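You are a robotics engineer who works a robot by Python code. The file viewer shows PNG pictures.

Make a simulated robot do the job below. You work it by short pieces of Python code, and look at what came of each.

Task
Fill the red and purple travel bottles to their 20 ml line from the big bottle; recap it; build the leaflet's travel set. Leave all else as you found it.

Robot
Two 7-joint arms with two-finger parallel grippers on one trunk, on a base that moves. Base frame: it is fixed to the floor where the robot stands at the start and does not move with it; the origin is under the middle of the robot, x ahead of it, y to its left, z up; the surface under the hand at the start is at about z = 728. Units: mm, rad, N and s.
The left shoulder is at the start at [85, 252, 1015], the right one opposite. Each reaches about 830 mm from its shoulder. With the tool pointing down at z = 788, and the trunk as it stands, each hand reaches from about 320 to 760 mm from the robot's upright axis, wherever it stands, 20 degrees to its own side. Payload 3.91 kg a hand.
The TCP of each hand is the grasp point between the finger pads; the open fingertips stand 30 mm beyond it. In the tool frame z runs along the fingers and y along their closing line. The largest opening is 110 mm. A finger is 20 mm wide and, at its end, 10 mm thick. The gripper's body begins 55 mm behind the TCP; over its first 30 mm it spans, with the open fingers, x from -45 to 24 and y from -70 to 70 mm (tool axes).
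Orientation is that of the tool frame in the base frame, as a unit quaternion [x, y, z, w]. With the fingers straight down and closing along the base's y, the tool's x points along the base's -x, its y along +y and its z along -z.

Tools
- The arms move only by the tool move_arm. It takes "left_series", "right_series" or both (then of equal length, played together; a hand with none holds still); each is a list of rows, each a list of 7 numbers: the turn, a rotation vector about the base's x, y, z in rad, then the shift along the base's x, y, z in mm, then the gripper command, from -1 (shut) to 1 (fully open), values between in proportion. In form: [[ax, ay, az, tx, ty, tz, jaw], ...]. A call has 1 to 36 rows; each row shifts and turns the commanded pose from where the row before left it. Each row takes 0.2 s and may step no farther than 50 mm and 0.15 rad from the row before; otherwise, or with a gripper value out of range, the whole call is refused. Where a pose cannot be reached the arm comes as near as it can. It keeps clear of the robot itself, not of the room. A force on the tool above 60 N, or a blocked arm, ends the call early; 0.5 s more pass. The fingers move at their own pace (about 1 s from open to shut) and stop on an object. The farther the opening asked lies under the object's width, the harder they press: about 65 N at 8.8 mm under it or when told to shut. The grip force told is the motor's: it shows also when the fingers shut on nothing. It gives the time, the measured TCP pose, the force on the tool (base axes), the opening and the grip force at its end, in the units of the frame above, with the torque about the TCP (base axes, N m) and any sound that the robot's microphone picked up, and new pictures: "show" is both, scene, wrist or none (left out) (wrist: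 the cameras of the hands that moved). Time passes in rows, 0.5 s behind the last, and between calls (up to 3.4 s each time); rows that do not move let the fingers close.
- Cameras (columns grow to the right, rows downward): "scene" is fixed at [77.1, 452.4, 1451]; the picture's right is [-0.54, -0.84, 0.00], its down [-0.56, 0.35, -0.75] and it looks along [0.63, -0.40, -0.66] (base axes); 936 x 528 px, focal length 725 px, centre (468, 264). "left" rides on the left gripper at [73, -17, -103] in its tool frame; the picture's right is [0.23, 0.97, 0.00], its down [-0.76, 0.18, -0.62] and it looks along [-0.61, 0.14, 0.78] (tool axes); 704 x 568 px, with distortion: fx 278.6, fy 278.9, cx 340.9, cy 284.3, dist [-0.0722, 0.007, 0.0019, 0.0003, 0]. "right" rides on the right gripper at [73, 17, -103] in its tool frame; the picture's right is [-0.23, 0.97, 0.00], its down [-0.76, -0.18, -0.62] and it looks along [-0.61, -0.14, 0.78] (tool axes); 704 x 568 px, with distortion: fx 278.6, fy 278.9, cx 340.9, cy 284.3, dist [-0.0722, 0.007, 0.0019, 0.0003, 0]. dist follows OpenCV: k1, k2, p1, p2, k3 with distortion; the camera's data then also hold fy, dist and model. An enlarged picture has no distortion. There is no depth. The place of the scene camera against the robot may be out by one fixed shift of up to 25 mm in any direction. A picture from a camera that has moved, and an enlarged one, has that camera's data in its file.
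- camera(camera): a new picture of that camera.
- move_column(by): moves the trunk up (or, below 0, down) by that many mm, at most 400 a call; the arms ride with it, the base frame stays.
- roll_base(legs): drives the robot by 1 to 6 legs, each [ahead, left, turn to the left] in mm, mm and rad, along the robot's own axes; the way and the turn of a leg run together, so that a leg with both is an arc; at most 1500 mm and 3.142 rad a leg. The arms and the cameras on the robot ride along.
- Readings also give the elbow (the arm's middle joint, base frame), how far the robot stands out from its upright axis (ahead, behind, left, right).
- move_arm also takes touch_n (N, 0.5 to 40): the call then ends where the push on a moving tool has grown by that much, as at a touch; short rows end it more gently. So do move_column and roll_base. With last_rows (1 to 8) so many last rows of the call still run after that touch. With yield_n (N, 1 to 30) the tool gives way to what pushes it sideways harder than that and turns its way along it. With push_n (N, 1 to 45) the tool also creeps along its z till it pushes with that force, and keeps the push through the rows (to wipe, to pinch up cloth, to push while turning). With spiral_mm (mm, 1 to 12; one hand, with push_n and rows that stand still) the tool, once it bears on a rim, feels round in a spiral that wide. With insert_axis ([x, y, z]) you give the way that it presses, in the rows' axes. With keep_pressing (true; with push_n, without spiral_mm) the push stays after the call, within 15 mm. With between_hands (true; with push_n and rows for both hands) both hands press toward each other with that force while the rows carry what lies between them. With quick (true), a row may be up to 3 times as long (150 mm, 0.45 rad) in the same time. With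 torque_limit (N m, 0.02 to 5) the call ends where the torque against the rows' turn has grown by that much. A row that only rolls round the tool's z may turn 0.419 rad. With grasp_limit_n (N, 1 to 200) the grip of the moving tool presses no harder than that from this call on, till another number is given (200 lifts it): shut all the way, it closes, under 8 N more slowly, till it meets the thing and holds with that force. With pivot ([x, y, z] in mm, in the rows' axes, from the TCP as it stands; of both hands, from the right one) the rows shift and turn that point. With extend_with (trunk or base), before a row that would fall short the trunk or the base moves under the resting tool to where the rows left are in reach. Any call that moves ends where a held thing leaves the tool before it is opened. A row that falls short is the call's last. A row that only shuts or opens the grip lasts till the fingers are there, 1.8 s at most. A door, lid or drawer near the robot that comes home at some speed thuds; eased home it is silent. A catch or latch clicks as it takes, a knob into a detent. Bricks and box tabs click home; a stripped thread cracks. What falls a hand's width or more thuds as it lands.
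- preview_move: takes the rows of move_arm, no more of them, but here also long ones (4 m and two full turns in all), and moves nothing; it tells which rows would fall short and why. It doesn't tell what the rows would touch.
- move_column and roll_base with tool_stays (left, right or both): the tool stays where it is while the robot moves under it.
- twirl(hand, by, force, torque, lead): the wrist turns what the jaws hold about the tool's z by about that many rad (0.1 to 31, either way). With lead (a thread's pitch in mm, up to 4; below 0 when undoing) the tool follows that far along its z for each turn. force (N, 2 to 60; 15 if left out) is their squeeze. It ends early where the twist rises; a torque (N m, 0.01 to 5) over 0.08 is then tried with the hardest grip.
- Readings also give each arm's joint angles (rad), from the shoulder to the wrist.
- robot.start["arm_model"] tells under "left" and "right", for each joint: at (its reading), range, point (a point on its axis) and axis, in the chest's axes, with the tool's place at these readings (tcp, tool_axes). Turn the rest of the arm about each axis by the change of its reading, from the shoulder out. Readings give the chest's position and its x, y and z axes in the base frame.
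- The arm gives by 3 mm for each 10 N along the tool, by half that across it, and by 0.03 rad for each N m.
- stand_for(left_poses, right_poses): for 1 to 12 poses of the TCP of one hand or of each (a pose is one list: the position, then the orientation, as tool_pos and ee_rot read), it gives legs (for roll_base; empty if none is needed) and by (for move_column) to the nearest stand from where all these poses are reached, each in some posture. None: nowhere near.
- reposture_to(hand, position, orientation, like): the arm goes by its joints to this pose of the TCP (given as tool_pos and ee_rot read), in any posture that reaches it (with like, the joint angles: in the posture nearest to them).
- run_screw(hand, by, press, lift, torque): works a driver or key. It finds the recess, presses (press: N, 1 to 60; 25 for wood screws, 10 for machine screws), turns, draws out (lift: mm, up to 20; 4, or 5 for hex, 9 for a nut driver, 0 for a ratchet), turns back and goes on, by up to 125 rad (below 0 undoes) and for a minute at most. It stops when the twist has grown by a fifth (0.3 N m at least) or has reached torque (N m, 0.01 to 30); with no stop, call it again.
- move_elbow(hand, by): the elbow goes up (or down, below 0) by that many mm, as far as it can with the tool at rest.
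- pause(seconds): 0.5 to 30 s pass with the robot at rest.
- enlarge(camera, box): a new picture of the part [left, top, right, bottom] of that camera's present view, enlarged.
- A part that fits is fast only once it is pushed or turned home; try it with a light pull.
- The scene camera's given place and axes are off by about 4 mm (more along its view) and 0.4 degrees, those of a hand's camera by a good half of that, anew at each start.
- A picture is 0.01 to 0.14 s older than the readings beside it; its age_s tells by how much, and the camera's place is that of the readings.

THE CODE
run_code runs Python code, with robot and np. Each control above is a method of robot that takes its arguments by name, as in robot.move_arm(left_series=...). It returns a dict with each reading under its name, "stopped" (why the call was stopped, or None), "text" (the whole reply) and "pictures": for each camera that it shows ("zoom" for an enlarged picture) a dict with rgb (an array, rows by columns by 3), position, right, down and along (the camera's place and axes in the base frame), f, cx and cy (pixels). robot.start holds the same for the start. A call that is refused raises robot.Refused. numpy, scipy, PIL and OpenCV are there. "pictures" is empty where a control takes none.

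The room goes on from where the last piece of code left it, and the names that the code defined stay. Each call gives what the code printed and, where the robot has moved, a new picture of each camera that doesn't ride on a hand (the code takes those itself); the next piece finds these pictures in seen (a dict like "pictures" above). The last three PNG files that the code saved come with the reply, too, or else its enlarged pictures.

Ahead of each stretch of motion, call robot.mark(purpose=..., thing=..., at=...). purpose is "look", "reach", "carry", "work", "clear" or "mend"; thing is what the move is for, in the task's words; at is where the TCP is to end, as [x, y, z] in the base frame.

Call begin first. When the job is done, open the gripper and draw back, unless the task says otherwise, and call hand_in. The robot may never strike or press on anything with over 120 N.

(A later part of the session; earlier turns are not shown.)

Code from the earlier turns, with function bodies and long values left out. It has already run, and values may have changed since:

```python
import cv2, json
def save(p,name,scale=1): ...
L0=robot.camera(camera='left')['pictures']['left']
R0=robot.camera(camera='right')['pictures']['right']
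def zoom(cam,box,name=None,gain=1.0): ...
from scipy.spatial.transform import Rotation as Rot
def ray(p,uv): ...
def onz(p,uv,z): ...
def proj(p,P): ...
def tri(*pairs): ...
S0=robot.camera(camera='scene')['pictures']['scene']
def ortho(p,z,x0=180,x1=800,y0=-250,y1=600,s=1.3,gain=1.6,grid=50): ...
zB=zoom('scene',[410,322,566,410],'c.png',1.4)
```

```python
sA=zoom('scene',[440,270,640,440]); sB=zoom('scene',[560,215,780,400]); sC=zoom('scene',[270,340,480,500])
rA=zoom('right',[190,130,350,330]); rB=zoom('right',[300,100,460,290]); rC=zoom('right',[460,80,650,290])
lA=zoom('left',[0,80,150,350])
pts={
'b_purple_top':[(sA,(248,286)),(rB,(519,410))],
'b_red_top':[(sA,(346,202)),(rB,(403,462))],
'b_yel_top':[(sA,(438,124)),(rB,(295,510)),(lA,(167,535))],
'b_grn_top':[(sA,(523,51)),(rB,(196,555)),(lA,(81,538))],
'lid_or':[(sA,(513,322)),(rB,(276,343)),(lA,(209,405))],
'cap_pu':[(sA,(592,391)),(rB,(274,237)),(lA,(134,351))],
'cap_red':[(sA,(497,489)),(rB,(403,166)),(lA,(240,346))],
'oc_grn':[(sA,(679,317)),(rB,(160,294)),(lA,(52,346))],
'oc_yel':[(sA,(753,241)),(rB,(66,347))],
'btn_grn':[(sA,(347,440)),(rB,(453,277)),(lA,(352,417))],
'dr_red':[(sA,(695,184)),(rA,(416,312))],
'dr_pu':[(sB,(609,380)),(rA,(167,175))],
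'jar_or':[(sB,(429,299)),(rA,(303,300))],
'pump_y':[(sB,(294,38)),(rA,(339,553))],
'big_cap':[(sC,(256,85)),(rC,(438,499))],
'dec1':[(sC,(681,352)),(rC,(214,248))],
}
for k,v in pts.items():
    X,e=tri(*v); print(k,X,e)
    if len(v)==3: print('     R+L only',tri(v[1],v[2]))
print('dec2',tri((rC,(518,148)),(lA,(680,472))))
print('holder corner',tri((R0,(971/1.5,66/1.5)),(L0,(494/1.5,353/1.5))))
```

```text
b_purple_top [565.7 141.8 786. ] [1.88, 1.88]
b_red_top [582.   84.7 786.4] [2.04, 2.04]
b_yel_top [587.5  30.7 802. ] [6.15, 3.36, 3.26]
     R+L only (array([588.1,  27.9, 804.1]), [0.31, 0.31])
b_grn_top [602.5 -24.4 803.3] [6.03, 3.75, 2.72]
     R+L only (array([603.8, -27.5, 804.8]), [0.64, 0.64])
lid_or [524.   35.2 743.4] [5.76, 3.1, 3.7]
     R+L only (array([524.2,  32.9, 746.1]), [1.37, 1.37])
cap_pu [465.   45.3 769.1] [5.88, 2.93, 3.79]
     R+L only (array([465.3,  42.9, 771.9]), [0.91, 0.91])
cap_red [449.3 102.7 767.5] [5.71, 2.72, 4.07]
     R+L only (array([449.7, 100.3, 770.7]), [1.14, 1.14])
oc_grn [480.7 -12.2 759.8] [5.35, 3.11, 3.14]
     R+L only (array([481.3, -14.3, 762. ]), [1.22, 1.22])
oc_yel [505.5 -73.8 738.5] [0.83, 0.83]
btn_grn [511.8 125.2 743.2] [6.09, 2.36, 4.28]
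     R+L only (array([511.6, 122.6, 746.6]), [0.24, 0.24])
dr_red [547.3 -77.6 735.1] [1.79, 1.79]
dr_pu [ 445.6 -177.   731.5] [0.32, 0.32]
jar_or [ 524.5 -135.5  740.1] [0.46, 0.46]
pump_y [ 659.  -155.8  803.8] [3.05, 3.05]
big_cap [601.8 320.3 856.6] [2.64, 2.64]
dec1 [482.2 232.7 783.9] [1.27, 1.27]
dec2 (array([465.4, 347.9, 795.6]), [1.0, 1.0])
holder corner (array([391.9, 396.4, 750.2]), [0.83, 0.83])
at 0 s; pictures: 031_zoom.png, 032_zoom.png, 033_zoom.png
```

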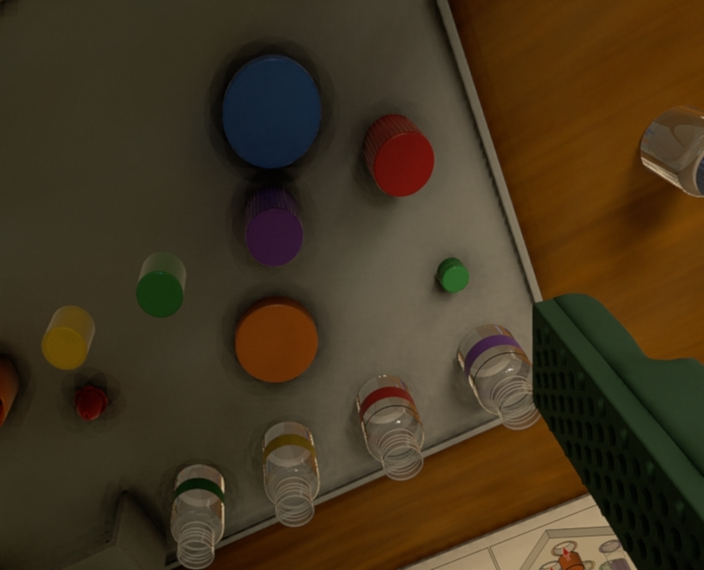

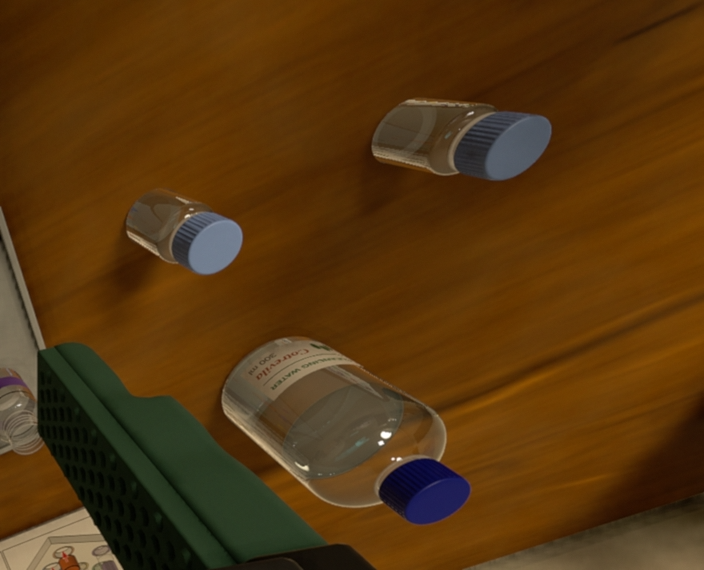

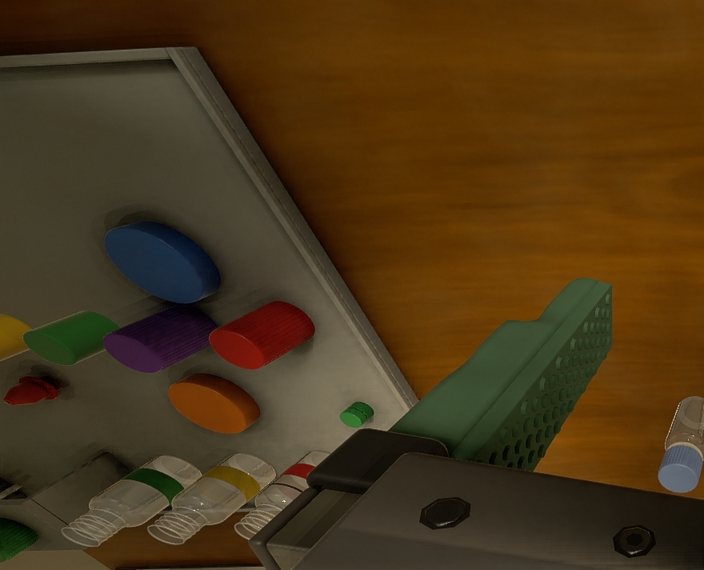

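```python
from scipy.optimize import least_squares
import copy
# scene shift from R+L points
keys=[k for k,v in pts.items() if len(v)==3]
PX={k:tri(pts[k][1],pts[k][2])[0] for k in keys}
def shifted(p,s):
    q=dict(p); q['position']=np.array(p['position'])+s; return q
def res(s):
    out=[]
    for k,v in pts.items():
        vv=[(shifted(v[0][0],s),v[0][1])]+v[1:]
        X,_=tri(*vv)
        for p,uv in vv:
            o,d=ray(p,uv); out+=list(np.cross(d,X-o))
    return np.r_[out,s*0.03]
sol=least_squares(res,np.zeros(3)); SS=sol.x; print(SS)
P0={}
for k,v in pts.items():
    X,e=tri((shifted(v[0][0],SS),v[0][1]),*v[1:]); P0[k]=X; print(k,X,e)
def circ(c,r,n=72,ax=(0,0,1)):
    ax=np.array(ax,float); ax/=np.linalg.norm(ax)
    a=np.cross(ax,[0,1,0]) if abs(ax[1])<0.9 else np.cross(ax,[1,0,0]); a/=np.linalg.norm(a); b=np.cross(ax,a)
    t=np.linspace(0,2*np.pi,n,endpoint=False)
    return np.array(c,float)+r*(np.outer(np.cos(t),a)+np.outer(np.sin(t),b))
def overlay(p,curves,name,gain=1.4,scale=1,col=(0,255,255)):
    im=np.clip(np.asarray(p['rgb']).astype(float)*gain,0,255).astype(np.uint8)
    if scale!=1: im=cv2.resize(im,None,fx=scale,fy=scale,interpolation=cv2.INTER_CUBIC)
    for c in curves:
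        for u,v in proj(p,c):
            if abs(u)<5000 and abs(v)<5000: cv2.circle(im,(int(round(((u+.5)*scale-.5)*8)),int(round(((v+.5)*scale-.5)*8))),5,col,-1,cv2.LINE_AA,3)
    if name: save(im,name)
    return im
def height_on_axis(p,xy,uv,r=0):
    # z of the pixel on the near side (r>0) of a vertical cylinder
    o,d=ray(p,uv); h=np.linalg.norm(d[:2]); t=(np.dot(np.array(xy)-o[:2],d[:2]/h)-r)/h
    return (o+d*t)[2]
zb=shifted(zB,SS)
c=onz(zb,(355,239),801.5); print('purple',c)
sc=np.dot(c-zb['position'],zb['along'])/zb['f']; print('mm/px',sc,'neck D',99*sc,'body D',144*sc)
for nm,uv,r in [('bottom',(355,505),14.5),('band lo',(355,464),15),('band hi',(355,429),15),('line',(355,398),15),('neck lo',(355,331),10),('rim',(355,274),10)]:
    print(nm,height_on_axis(zb,c[:2],uv,r))
```

```text
[  6.8 -10.9  -0.9]
b_purple_top [558.8 138.4 800.7] [0.01, 0.01]
b_red_top [573.7  83.5 802.2] [0.11, 0.11]
b_yel_top [588.1  28.2 804. ] [0.47, 0.41, 0.39]
b_grn_top [603.7 -27.2 804.6] [0.61, 0.8, 0.63]
lid_or [524.5  32.9 746.2] [0.66, 1.06, 1.69]
cap_pu [465.6  43.1 772. ] [0.68, 0.58, 1.25]
cap_red [449.9 100.3 770.9] [0.54, 0.93, 1.38]
oc_grn [481.5 -14.4 762.3] [0.55, 1.05, 1.43]
oc_yel [496.2 -65.5 763.7] [0.4, 0.4]
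btn_grn [511.9 122.6 746.7] [0.57, 0.09, 0.52]
dr_red [535.8 -69.  760.7] [0.84, 0.84]
dr_pu [ 438.8 -162.4  758.6] [0.89, 0.89]
jar_or [ 511.7 -121.1  769.9] [0.24, 0.24]
pump_y [ 641.9 -143.3  825.6] [0.39, 0.39]
big_cap [596.2 312.2 866.3] [0.26, 0.26]
dec1 [478.8 226.3 797.2] [0.17, 0.17]
purple [558.6 138.5 801.5]
mm/px 0.19557728891295237 neck D 19.362151602382283 body D 28.16312960346514
bottom 736.6011128992458
band lo 750.5016875894047
band hi 761.6066155043377
line 771.2877830914538
neck lo 785.7249050397523
rim 802.7719310368764
at 0 s; pictures: none, as the robot has not moved
```

```python
a=shifted(sA,SS); b=shifted(sB,SS); c_=shifted(sC,SS)
def meas(p,key,wpx,bot_uv):
    X=P0[key]; s=np.dot(X-p['position'],p['along'])/p['f']; D=wpx*s
    print(key,'D %.1f'%D,'top %.1f'%X[2],'bottom %.1f'%height_on_axis(p,X[:2],bot_uv,D/2))
meas(a,'lid_or',105,(513,380)); meas(a,'cap_pu',68,(586,474)); meas(a,'oc_grn',56,(671,381)); meas(a,'btn_grn',34,(346,474))
meas(b,'jar_or',82,(420,374)); meas(c_,'big_cap',87,(262,153)); meas(c_,'dec1',75,(684,417))
zR=zoom('right',[505,180,625,285]); 
B=P0['big_cap']
overlay(zR,[circ(B,14.5),circ(B-[0,0,20],14.5),circ([B[0],B[1],729],29),circ([B[0],B[1],826],29),circ([B[0],B[1],795],28)],'a.png',1.5,1.5)
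zP=zoom('right',[235,250,335,335])
zD=zoom('scene',[660,320,816,408],'c.png',2.5)
save(zP['rgb']*1.0,'b.png')
```

```text
lid_or D 42.4 top 746.2 bottom 736.7
cap_pu D 25.7 top 772.0 bottom 738.6
oc_grn D 22.1 top 762.3 bottom 737.1
btn_grn D 13.0 top 746.7 bottom 734.7
jar_or D 37.5 top 769.9 bottom 740.1
big_cap D 27.7 top 866.3 bottom 849.2
dec1 D 24.1 top 797.2 bottom 779.1
at 0 s; pictures: a.png, c.png, b.png
```

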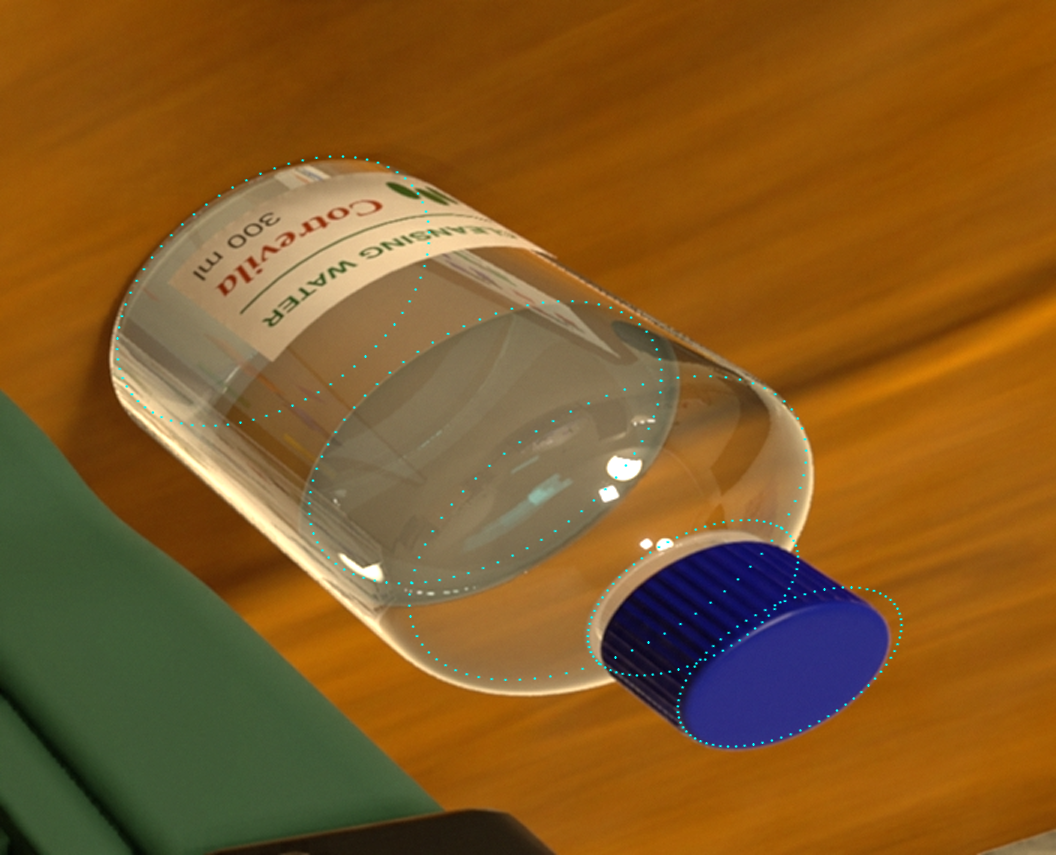

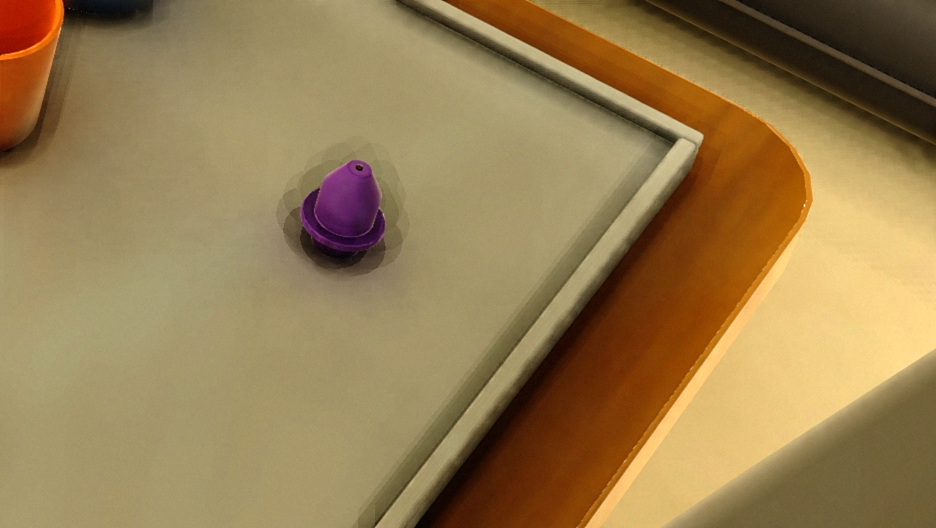

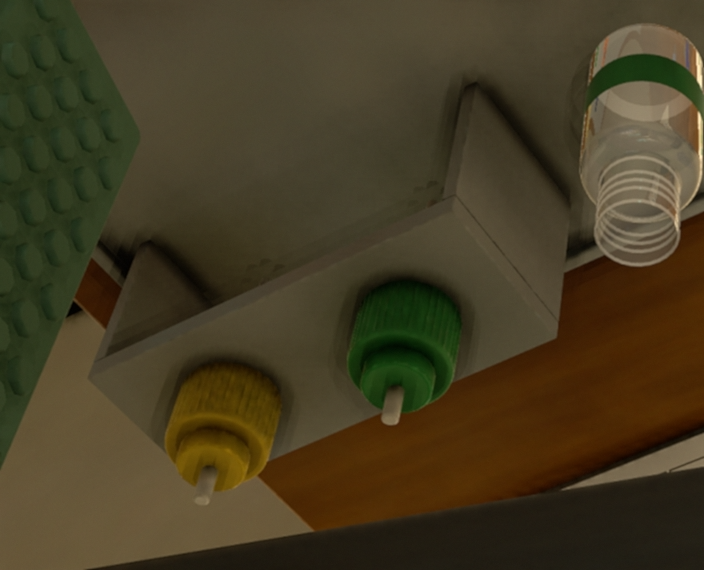

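```python
ST=dict(robot.start)
AM=robot.start['arm_model']
JAW={'left':1.0,'right':1.0}
def upd(r):
    for k,v in r.items():
        if k!='pictures': ST[k]=v
    return r
def pos(h): return np.array(ST[h+'_tool_pos'],float)
def rot(h): return Rot.from_quat(ST[h+'_ee_rot'])
def jaw(mm): return float(np.clip(mm/55-1,-1,1))
def Rdown(yaw=0):  # fingers down; yaw 0: camera toward the robot (-x)
    return Rot.from_euler('z',yaw,degrees=True)*Rot.from_quat([0,1,0,0])
def Rside(head,pitch,camup=True):
    h,p=np.radians([head,pitch]); z=np.array([np.cos(h)*np.cos(p),np.sin(h)*np.cos(p),-np.sin(p)])
    x=np.array([np.cos(h)*np.sin(p),np.sin(h)*np.sin(p),np.cos(p)])
    if not camup: x=-x
    return Rot.from_matrix(np.stack([x,np.cross(z,x),z],1))
def fk(h,q,chest=None):
    m=AM[h]; R=np.eye(3); t=np.zeros(3); P=[];A=[]
    for i in range(7):
        a=np.array(m['axis'][i]); a=a/np.linalg.norm(a); p=np.array(m['point'][i])
        P.append(R@p+t); A.append(R@a)
        Ri=Rot.from_rotvec(a*(q[i]-m['at'][i])).as_matrix(); t=R@(p-Ri@p)+t; R=R@Ri
    tcp=R@np.array(m['tcp'])+t; T=R@np.array(m['tool_axes']).T
    if chest is None: chest=(np.array(ST['chest position']),np.array(ST['chest axes']).T)
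    c,C=chest
    return C@tcp+c, C@T, np.array(P)@C.T+c, np.array(A)@C.T
print(fk('left',ST['left_joint angles'])[:2]); print(fk('right',ST['right_joint angles'])[2])
def ik(h,p,R,q0,chest=None,it=80):
    q=np.array(q0,float); rg=np.array(AM[h]['range']); mid=rg.mean(1); half=(rg[:,1]-rg[:,0])/2
    for _ in range(it):
        t,T,P,A=fk(h,q,chest)
        e=np.r_[(p-t)/300,(R*Rot.from_matrix(T).inv()).as_rotvec()]
        J=np.vstack([np.cross(A,t-P).T/300,A.T])
        s=(q-mid)/half; w=1/(1+20*np.abs(s)**12)
        Jp=(w[:,None]*J.T)@np.linalg.inv((J*w)@J.T+1e-4*np.eye(6))
        dq=Jp@e+(np.eye(7)-Jp@J)@(-0.05*s**5)
        dq*=min(1,0.3/np.abs(dq).max()); q=np.clip(q+dq,rg[:,0],rg[:,1])
    t,T,P,A=fk(h,q,chest)
    return q,np.linalg.norm(p-t),(R*Rot.from_matrix(T).inv()).magnitude(),P
from scipy.interpolate import PchipInterpolator
from scipy.spatial.transform import Slerp
def path(h,wps,vmax=40,wmax=0.13,n=None,start=None,ease=True,blend=0.12):
    """wps: list of (pos, Rot or None, opening mm or None). Returns dense-sampled poses"""
    p0,R0_,j0=start if start else (pos(h),rot(h),JAW[h])
    Ps=[np.array(p0,float)];Rs=[R0_];Js=[j0]
    for w in wps:
        Ps.append(Ps[-1] if w[0] is None else np.array(w[0],float)); Rs.append(Rs[-1] if len(w)<2 or w[1] is None else w[1]); Js.append(Js[-1] if len(w)<3 or w[2] is None else jaw(w[2]))
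    d=[max(np.linalg.norm(Ps[i+1]-Ps[i])/vmax,(Rs[i+1]*Rs[i].inv()).magnitude()/wmax,0.3) for i in range(len(wps))]
    s=np.r_[0,np.cumsum(d)]; fp=PchipInterpolator(s,np.array(Ps)); sl=Slerp(s,Rot.from_quat([r.as_quat() for r in Rs]))
    N=n or int(np.ceil(s[-1]+(1.5 if ease else 0)))
    while True:
        v=np.ones(N)
        if ease and N>=4: v[0]=0.5; v[-1]=0.35; v[-2]=0.75
        tt=np.clip(np.r_[0,np.cumsum(v)]/v.sum()*s[-1],0,s[-1])
        P=fp(tt); R=sl(tt); J=np.interp(tt,s,Js)
        rows=[list((R[i+1]*R[i].inv()).as_rotvec())+list(P[i+1]-P[i])+[float(J[i+1])] for i in range(N)]
        a=np.array(rows)
        if (np.linalg.norm(a[:,:3],axis=1).max()<0.149 and np.linalg.norm(a[:,3:6],axis=1).max()<49.5): break
        N+=1
    return [[float(x) for x in r] for r in rows]
def status(h):
    return '%s p=%s F=%s T=%s open=%.1f grip=%.1f q=%s'%(h,pos(h),np.array(ST[h+'_ft_force']),np.round(ST[h+'_ft_torque'],2).tolist(),ST[h+'_opening'],ST[h+'_grasp_force'],np.round(ST[h+'_joint angles'],2).tolist())
B=P0['big_cap'].copy()
for camup in (True,False):
  for head in (-50,-70):
    q=np.array(ST['left_joint angles'])
    Rg=Rside(head,15,camup); pg=np.array([B[0],B[1],788])
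    sl=Slerp([0,1],Rot.from_quat([rot('left').as_quat(),Rg.as_quat()]))
    for t in np.linspace(0,1,8): q,e,er,P=ik('left',pos('left')*(1-t)+pg*t,sl(t),q,it=20)
    print(camup,head,'turn %.2f'%(Rg*rot('left').inv()).magnitude(),np.round(q,2).tolist(),round(e,1),round(er,3),P[3])
    Rp=Rside(-10,100,camup); pp=np.array([490,150,830]); sl=Slerp([0,1],Rot.from_quat([Rg.as_quat(),Rp.as_quat()]))
    for t in np.linspace(0,1,8): q,e,er,P=ik('left',pg*(1-t)+pp*t,sl(t),q,it=20)
    print('   pour',np.round(q,2).tolist(),round(e,1),round(er,3),P[3])
```

```text
(array([320.1, 390.5, 917.4]), array([[-1., -0.,  0.],
       [-0.,  1.,  0.],
       [-0.,  0., -1.]]))
[[  84.4 -183.5 1015.6]
 [  84.4 -253.5 1015.6]
 [ 182.9 -259.1 1030.8]
 [ 412.2 -245.  1079.4]
 [ 438.2 -157.2 1126. ]
 [ 430.4   31.7 1214.8]
 [ 430.5   31.6 1159.8]]
True -50 turn 2.46 [-1.15, 1.85, 1.64, 1.76, 2.86, -0.33, 1.25] 146.6 0.487 [204.1 561.7 994.7]
   pour [-0.09, 2.57, 0.25, 1.94, 2.86, -0.59, 3.0] 88.3 0.517 [ 288.6  425.6 1213.7]
True -70 turn 2.20 [-1.15, 2.03, 1.51, 1.37, 2.86, -0.89, 1.29] 59.7 0.243 [255.5 535.4 980.8]
   pour [-0.09, 2.57, 0.25, 1.94, 2.86, -0.59, 3.0] 88.3 0.517 [ 288.6  425.6 1213.7]
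False -50 turn 1.54 [0.92, 0.91, -0.32, 1.66, 1.98, -0.71, -1.08] 0.0 0.0 [175.  508.3 823.3]
   pour [2.25, 0.6, -1.65, 1.78, 1.76, -1.61, 0.99] 0.0 0.0 [ 374.8  414.8 1032.2]
False -70 turn 1.73 [1.11, 0.78, -0.3, 1.35, 2.07, -1.22, -1.33] 0.0 0.0 [225.5 479.1 816.9]
   pour [2.24, 0.6, -1.65, 1.78, 1.76, -1.62, 0.99] 0.0 0.0 [ 374.8  414.9 1031.5]
at 0 s; pictures: none, as the robot has not moved
```

```python
def ik_min(h,p,R,q0,chest=None,it=30):
    q=np.array(q0,float); rg=np.array(AM[h]['range'])
    for _ in range(it):
        t,T,P,A=fk(h,q,chest)
        e=np.r_[(p-t)/300,(R*Rot.from_matrix(T).inv()).as_rotvec()]
        if np.linalg.norm(e)<1e-5: break
        J=np.vstack([np.cross(A,t-P).T/300,A.T])
        dq=J.T@np.linalg.solve(J@J.T+1e-5*np.eye(6),e); dq*=min(1,0.3/np.abs(dq).max()); q=np.clip(q+dq,rg[:,0],rg[:,1])
    t,T,P,A=fk(h,q,chest)
    return q,np.linalg.norm(p-t),(R*Rot.from_matrix(T).inv()).magnitude(),P
def selfmotion(h,p,R,q0,chest=None,step=0.15,N=14):
    out=[]
    for sg in (1,-1):
        q=np.array(q0); last=None
        for i in range(N):
            t,T,P,A=fk(h,q,chest); J=np.vstack([np.cross(A,t-P).T/300,A.T]); n=np.linalg.svd(J)[2][-1]
            if last is None: n=n*sg
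            elif n@last<0: n=-n
            last=n; q,e,er,P=ik_min(h,p,R,q+step*n,chest)
            if e>1 or er>0.01: break
            out.append((sg*(i+1),q.copy(),P[3]))
    return sorted(out,key=lambda x:x[0])
Rg=Rside(-68,20,False); zt=Rg.as_matrix()[:,2]
G=np.array([B[0],B[1],803.]); pg=G-14*zt
q=np.array(ST['left_joint angles']); sl=Slerp([0,1],Rot.from_quat([rot('left').as_quat(),Rg.as_quat()]))
for t in np.linspace(0,1,15): q,e,er,P=ik_min('left',pos('left')*(1-t)+pg*t,sl(t),q)
print(np.round(q,2).tolist(),e,P[3])
for i,qq,el in selfmotion('left',pg,Rg,q)[::2]: print(i,np.round(qq,2).tolist(),el)
pre=pg-95*zt+[0,0,15]
rows=path('left',[([430,440,900],sl(0.6),100),(pre,Rg,95),(pg,Rg,95)])
print(len(rows)); print(robot.preview_move(left_series=rows)['text'])
# gripper outline in the scene picture
def box(h,x0,x1,y0,y1,z0,z1,p=None,R=None):
    p=pos(h) if p is None else p; R=rot(h) if R is None else R
    out=[]; t=np.linspace(0,1,14)[:,None]
    import itertools
    V=list(itertools.product((x0,x1),(y0,y1),(z0,z1)))
    for a in V:
        for b in V:
            if sum(i!=j for i,j in zip(a,b))==1 and a<b: out.append(R.apply(np.array(a)*(1-t)+np.array(b)*t)+p)
    return np.vstack(out)
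zg=shifted(zoom('scene',[500,30,840,320]),SS)
overlay(zg,[box('right',-45,24,-70,70,-85,-55),box('right',-10,10,55,65,0,30),box('right',-10,10,-65,-55,0,30),box('right',63,83,7,27,-113,-93)],'a.png',1.8,1.4)
```

```text
[1.16, 0.92, -0.42, 1.44, 2.11, -1.13, -1.25] 2.697434467005056e-06 [217.2 508.6 850. ]
-14 [1.88, 1.17, -1.59, 1.44, 2.86, -0.85, -1.68] [236.1 544.4 968.4]
-12 [1.88, 1.17, -1.59, 1.44, 2.86, -0.85, -1.68] [236.1 544.4 968.4]
-10 [1.79, 1.16, -1.46, 1.44, 2.78, -0.86, -1.63] [232.7 544.2 957.6]
-8 [1.64, 1.15, -1.25, 1.44, 2.66, -0.89, -1.55] [227.8 542.6 940. ]
-6 [1.49, 1.12, -1.03, 1.44, 2.54, -0.92, -1.47] [223.6 539.1 920.9]
-4 [1.36, 1.08, -0.82, 1.44, 2.4, -0.97, -1.39] [220.  533.1 899.8]
-2 [1.24, 1.01, -0.62, 1.44, 2.26, -1.04, -1.32] [217.6 523.3 876.1]
1 [1.12, 0.87, -0.33, 1.44, 2.04, -1.18, -1.21] [218.  498.9 836.5]
3 [1.08, 0.75, -0.15, 1.44, 1.88, -1.31, -1.16] [222.6 474.9 810.2]
5 [1.07, 0.62, 0.02, 1.44, 1.72, -1.44, -1.13] [231.3 445.  787.1]
7 [1.09, 0.49, 0.17, 1.44, 1.57, -1.59, -1.12] [244.3 411.  770. ]
9 [1.12, 0.35, 0.33, 1.44, 1.41, -1.74, -1.13] [260.8 375.  760.6]
11 [1.18, 0.23, 0.48, 1.44, 1.24, -1.88, -1.17] [279.8 339.6 759.6]
13 [1.25, 0.12, 0.62, 1.44, 1.07, -2.01, -1.23] [299.7 307.  766.4]
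17
every row is in reach
at 0 s; pictures: scene, a.png
```

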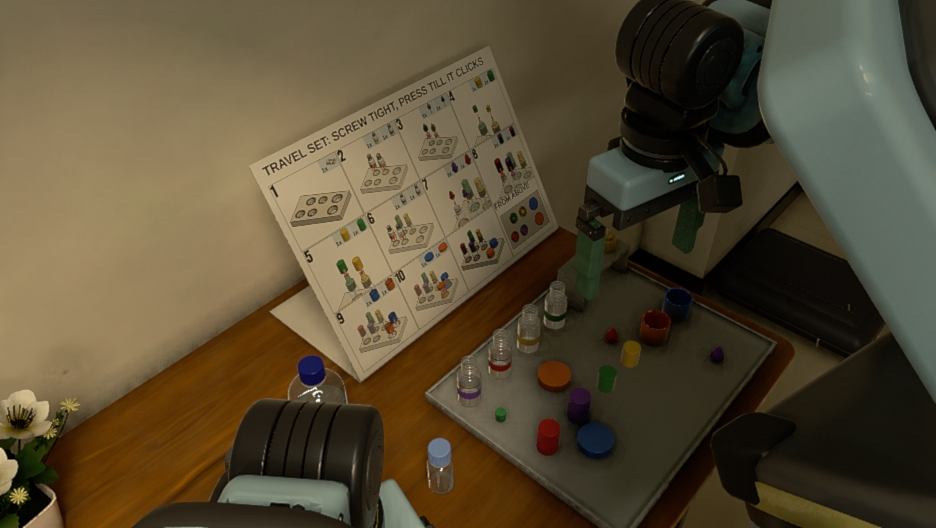

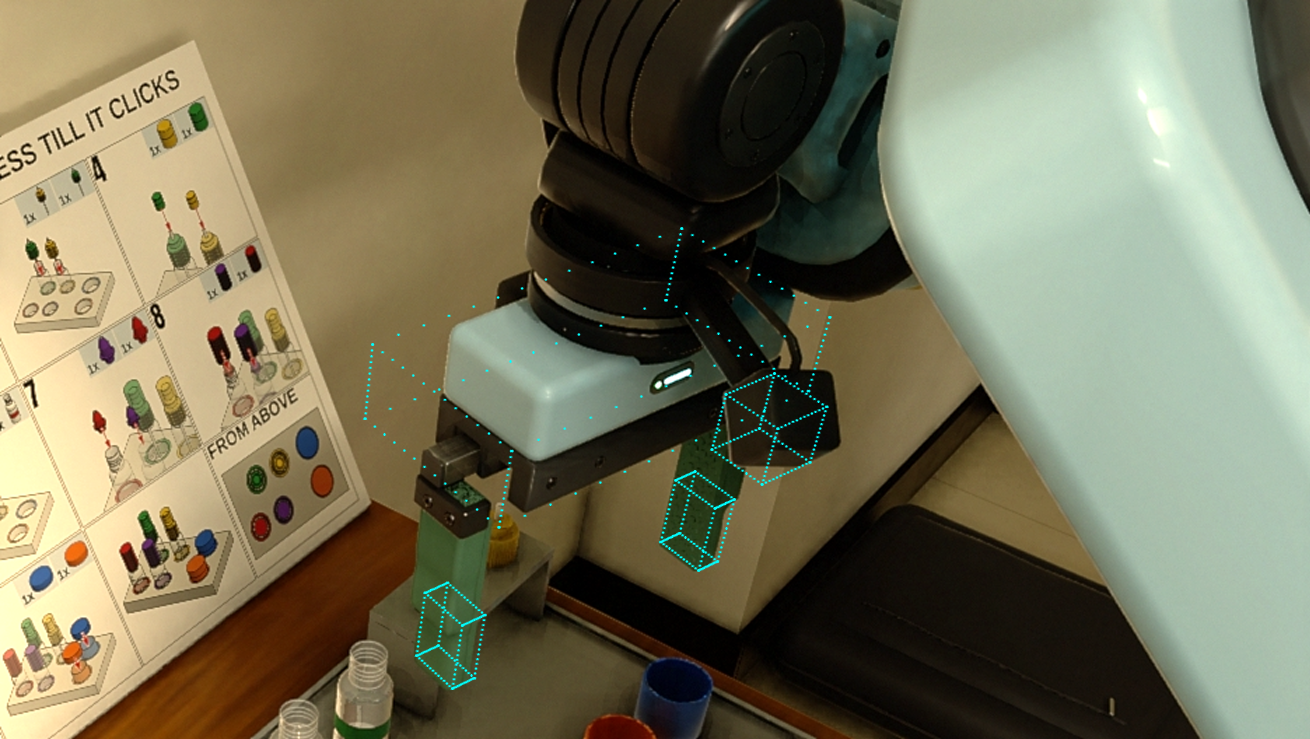

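```python
PICS=[]
def mv(L=None,R=None,**kw):
    a={}
    if L is not None and R is not None:
        n=max(len(L),len(R))
        L=L+[[0]*6+[L[-1][6]]]*(n-len(L)); R=R+[[0]*6+[R[-1][6]]]*(n-len(R))
    if L is not None: a['left_series']=L
    if R is not None: a['right_series']=R
    r=upd(robot.move_arm(**a,**kw))
    if L is not None: JAW['left']=L[-1][6]
    if R is not None: JAW['right']=R[-1][6]
    return r
def rep(r,*hs):
    print('t',r['clock'],'stopped:',r['stopped'])
    for h in hs: print(status(h),'elbow',np.array(ST[h+'_elbow']))
    for l in r['text'].split('\n'):
        if not l.startswith(('left_','right_','clock','trunk','robot x','stands','chest')): print('  >',l)
def cam(h,name=None,scale=1.5,gain=1.3):
    p=robot.camera(camera=h)['pictures'][h]
    if h!='scene': p['tp']=pos(h); p['tR']=rot(h); p['h']=h
    if name: save(np.clip(p['rgb']*gain,0,255),name,scale)
    return p
robot.mark(purpose='reach',thing='big bottle',at=list(map(float,pg)))
pre=pg-85*zt+[0,0,8]
rows=path('left',[([440,435,895],sl(0.62),100),(pre,Rg,95)])
r=mv(L=rows); rep(r,'left'); print(pre,(rot('left')*Rg.inv()).as_rotvec()*1000); print(r['text'])
L1=cam('left','a.png')
```

```text
t 3.6 stopped: None
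left p=[561.3 398.4 844. ] F=[ 0.5 -0.5 -0.1] T=[-0.01, 0.0, 0.0] open=94.8 grip=0.1 q=[1.52, 1.28, -1.03, 1.42, 2.66, -1.07, -1.53] elbow [189.4 564.1 954.9]
  > left joints allow a turn about the tool's z of: [1.571, -4.538]
[561.3 398.4 844.9] [-0.9 -0.5  0.1]
clock: 3.6
left_tool_pos: [561.3, 398.4, 844.0]
left_ee_rot: [0.458, 0.679, -0.321, 0.476]
left_ft_force: [0.5, -0.5, -0.1]
left_ft_torque: [-0.01, 0.0, 0.0]
left_opening: 94.8
left_grasp_force: 0.1
left_joint angles: [1.515, 1.283, -1.033, 1.421, 2.658, -1.07, -1.532]
left_elbow: [189.4, 564.1, 954.9]
right_tool_pos: [429.8, 33.2, 1025.6]
right_ee_rot: [0.0, 1.0, 0.001, 0.0]
right_ft_force: [0.6, -0.7, -0.1]
right_ft_torque: [0.02, 0.01, -0.01]
right_opening: 110.1
right_grasp_force: 0.0
right_joint angles: [2.334, 0.056, -1.131, 1.593, 1.751, -2.011, 1.613]
right_elbow: [411.8, -241.2, 1079.7]
left joints allow a turn about the tool's z of: [1.571, -4.538]
trunk travel left (down, up): [-275.0, 239.0]
robot x, y, heading: [0.9, -0.4, -0.005]
stands out: [626.0, 319.0, 646.0, 320.0]
chest position: [68.0, -1.5, 1027.0]
chest axes: [[0.82, 0.0, -0.5723], [0.0, 1.0, 0.0], [0.5723, 0.0, 0.82]]
at 4 s; pictures: scene, a.png
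```

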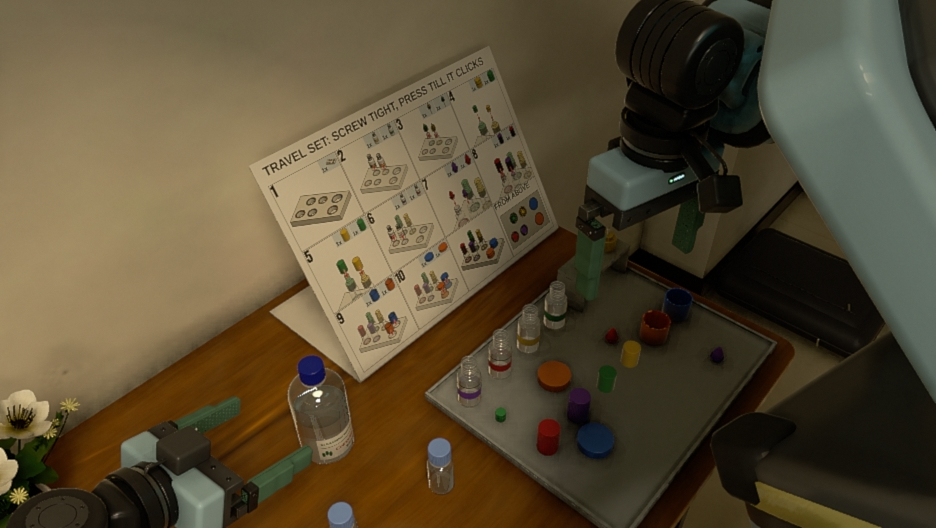

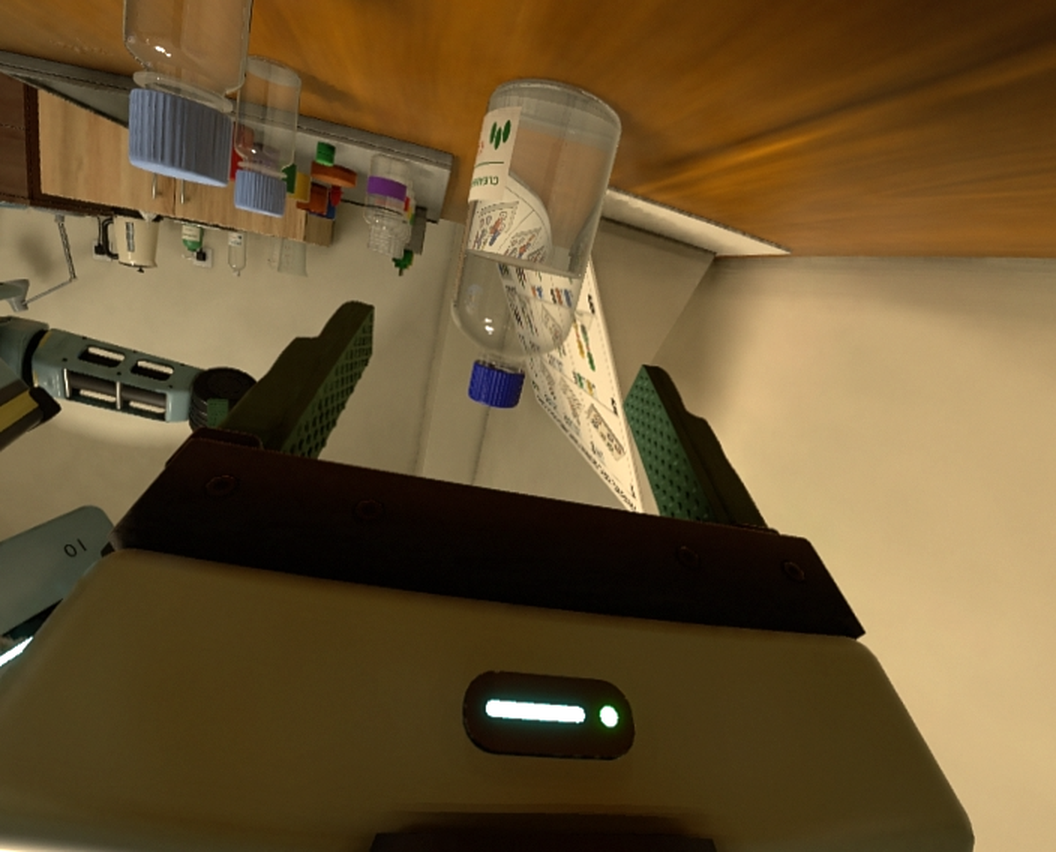

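```python
def zoom(c,box,name=None,gain=1.0,scale=1):
    r=robot.enlarge(camera=c,box=list(map(float,box))); p=r['pictures']['zoom']
    if c!='scene': p['tp']=pos(c); p['tR']=rot(c)
    p['h']=c
    if name: save(np.clip(p['rgb'].astype(float)*gain,0,255),name,scale)
    return p
lB=zoom('left',[230,40,490,285],'a.png',1.5,1.6)
lT=zoom('left',[140,70,320,200],'b.png',1.7,1.5)
sD=zoom('scene',[250,340,470,528],'c.png',1.5)
```

```text
at 4 s; pictures: a.png, b.png, c.png
```

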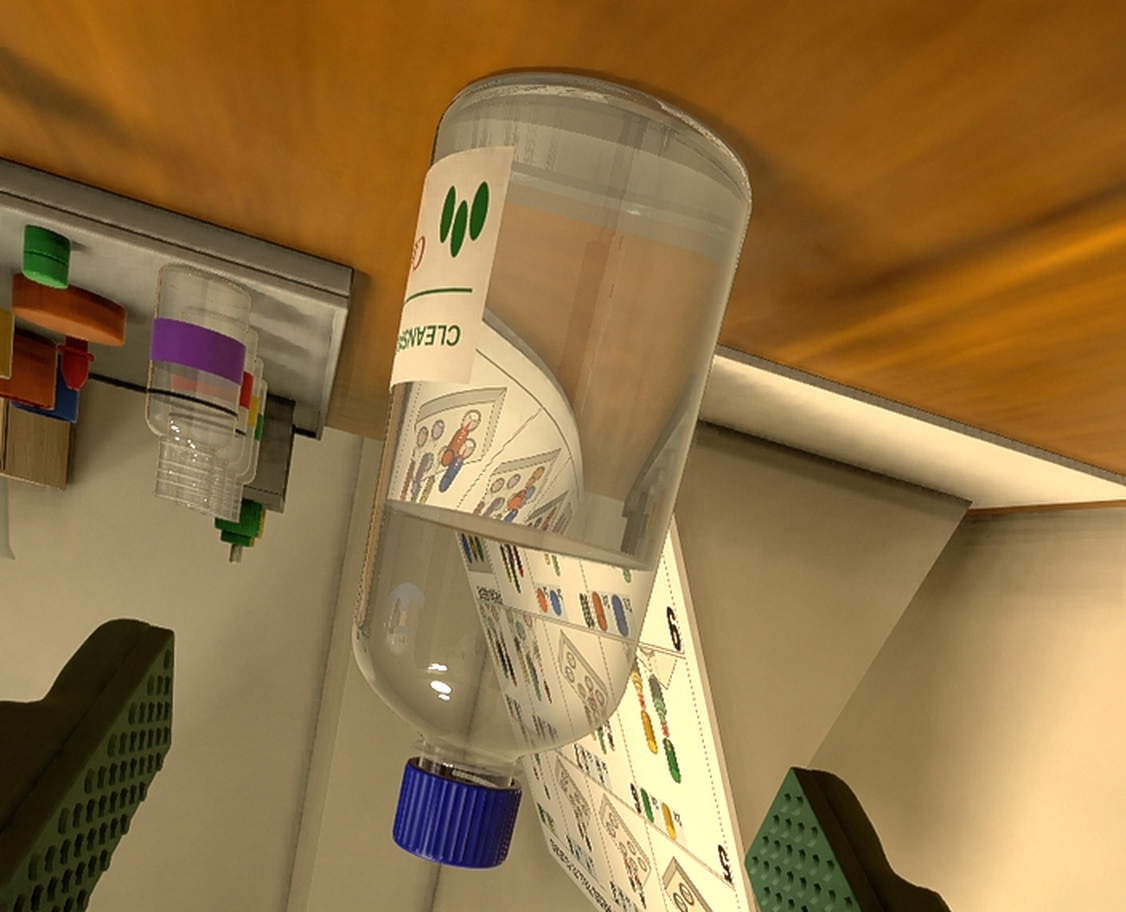

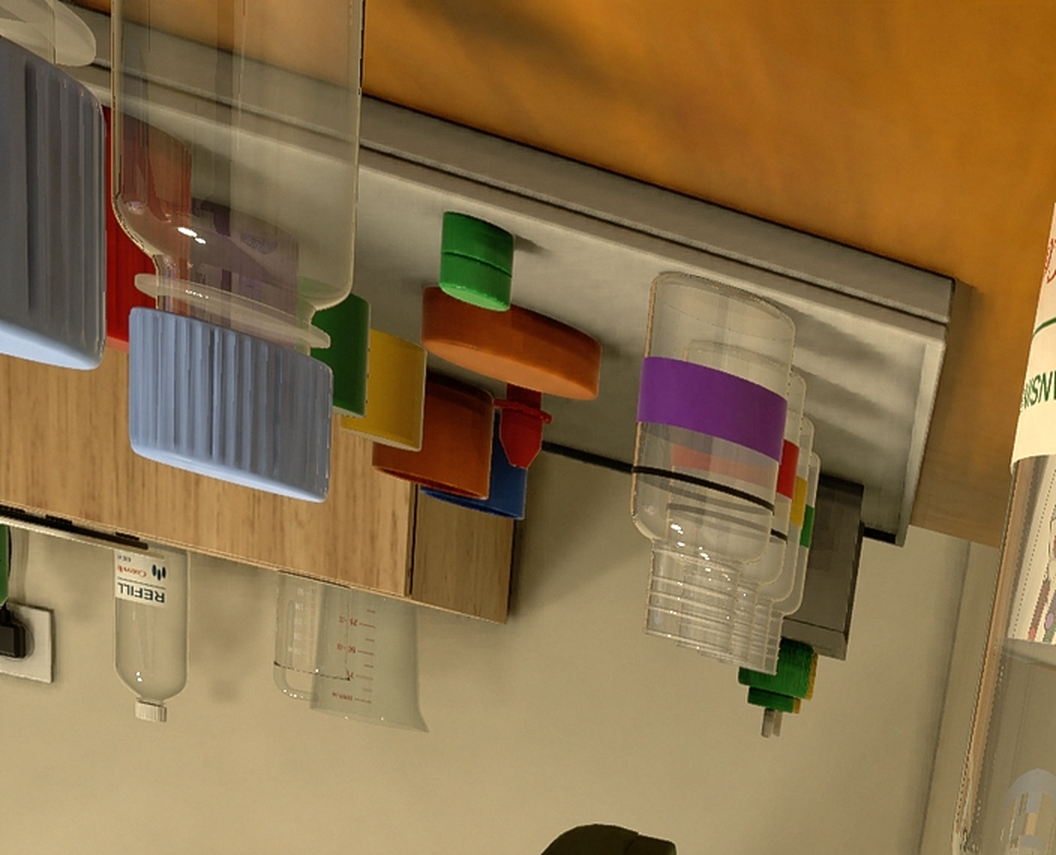

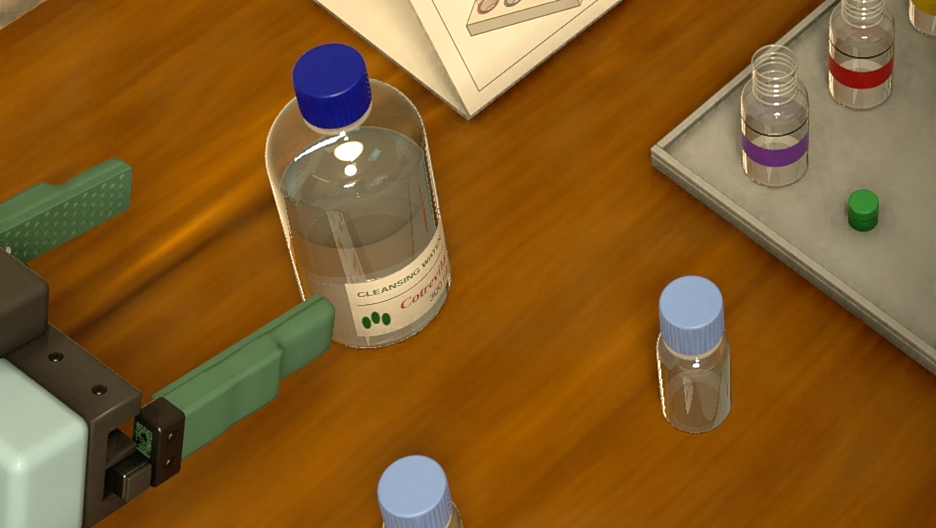

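```python
def vplane(p,xy,z0,z1,w,s=6,gain=1.5,grid=10,name=None):
    xy=np.array(xy[:2],float); d=xy-p['position'][:2]; dist=np.linalg.norm(d); d/=dist; e=np.array([d[1],-d[0]])
    a=np.arange(-w,w,1/s); z=np.arange(z1,z0,-1/s); Z,A=np.meshgrid(z,a,indexing='ij')
    P=np.stack([xy[0]+A.ravel()*e[0],xy[1]+A.ravel()*e[1],Z.ravel()],1)
    uv=proj(p,P).reshape(Z.shape+(2,)).astype(np.float32)
    im=np.clip(cv2.remap(np.asarray(p['rgb']),uv[...,0],uv[...,1],cv2.INTER_CUBIC)*float(gain),0,255).astype(np.uint8)
    if grid:
        for zz in np.arange(np.ceil(z0/grid)*grid,z1,grid):
            r=int(round((z1-zz)*s))
            if r<im.shape[0]: im[r,::5]=(0,255,255); cv2.putText(im,'%g'%zz,(2,r-2),0,0.4,(0,255,255),1)
        for aa in np.arange(np.ceil(-w/grid)*grid,w,grid):
            c=int(round((aa+w)*s))
            if c<im.shape[1]: im[::5,c]=(0,255,255); cv2.putText(im,'%g'%aa,(c+2,12),0,0.4,(0,255,255),1)
    if name: save(im,name)
    return im,e,dist
im,e,d=vplane(lB,B,705,880,50,s=5.5,name='a.png'); print(e,d,lB['position'])
im,e,d=vplane(lT,P0['b_purple_top'],720,815,40,s=9,name='b.png'); print(e,d)
sd=shifted(sD,SS)
overlay(sd,[circ(B,13.5),circ([B[0],B[1],729],30),circ([B[0],B[1],797],29)],'c.png',1.5,1.3)
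```

```text
[-0.9 -0.4] 215.89624868528784 [499.1 505.  810.9]
[-1.  -0.2] 371.47776410422955
at 4 s; pictures: a.png, b.png, c.png
```

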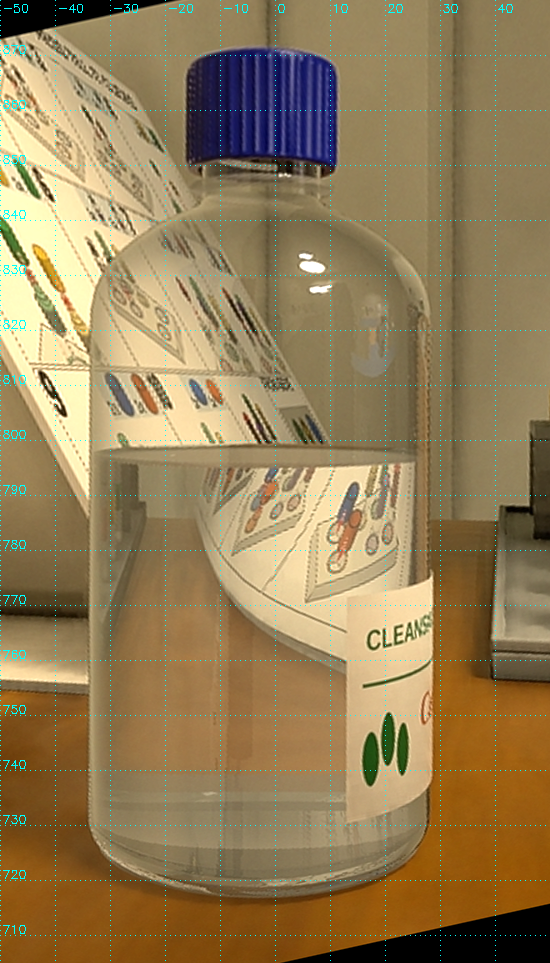

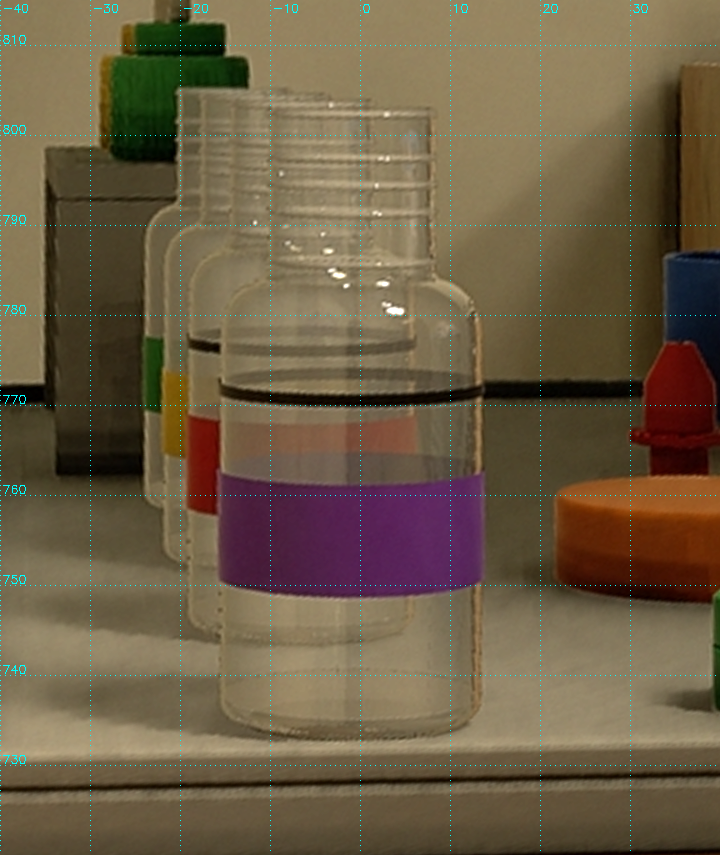

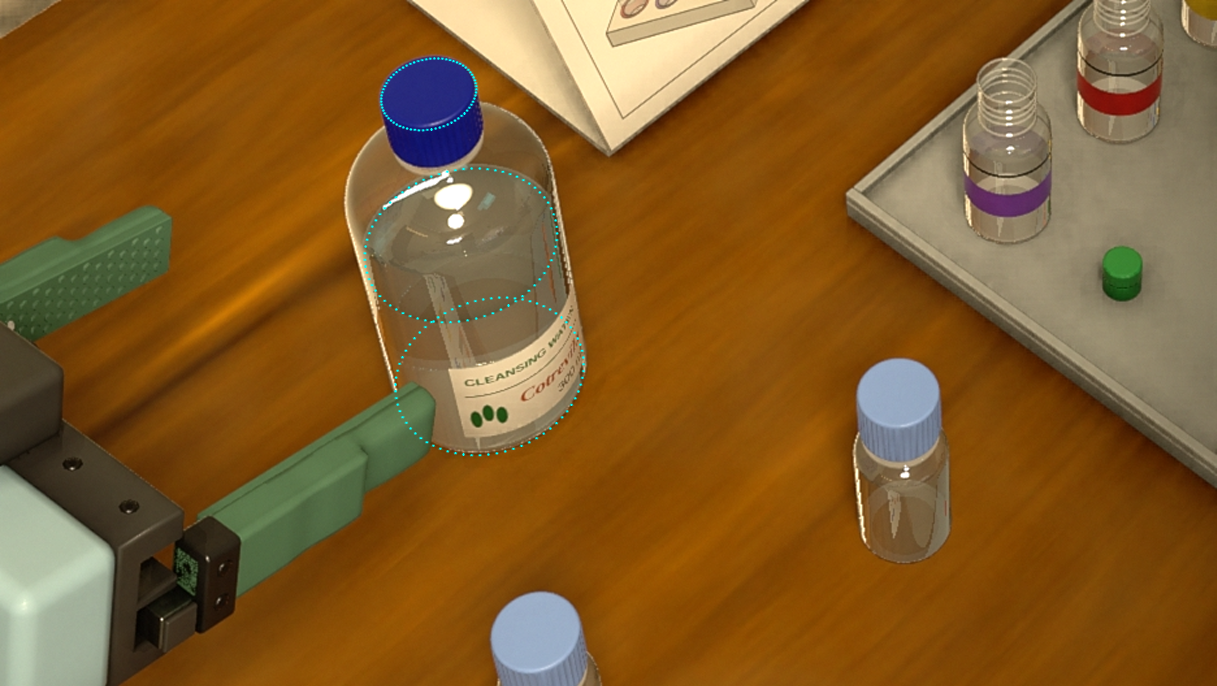

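```python
def seg(a,b,n=12): t=np.linspace(0,1,n)[:,None]; return np.array(a,float)*(1-t)+np.array(b,float)*t
def fingers(p,op):
    out=[]
    for s in (-1,1):
        y=s*op/2
        for a,b in [((10,y,30),(-10,y,30)),((10,y,30),(10,y,-20)),((-10,y,30),(-10,y,-20)),((10,y,30),(10,y+s*10,30))]:
            out.append(p['tR'].apply(seg(a,b))+p['tp'])
    return out
fl1=zoom('left',[170,190,270,310]); fl2=zoom('left',[405,230,505,350])
fr1=zoom('right',[170,230,270,350]); fr2=zoom('right',[430,180,530,300])
save(np.hstack([overlay(fl1,fingers(fl1,94.8),None,2.5),overlay(fl2,fingers(fl2,94.8),None,2.5)]),'a.png')
save(np.hstack([overlay(fr1,fingers(fr1,110.1),None,2),overlay(fr2,fingers(fr2,110.1),None,2)]),'b.png')
```

```text
at 4 s; pictures: a.png, b.png
```

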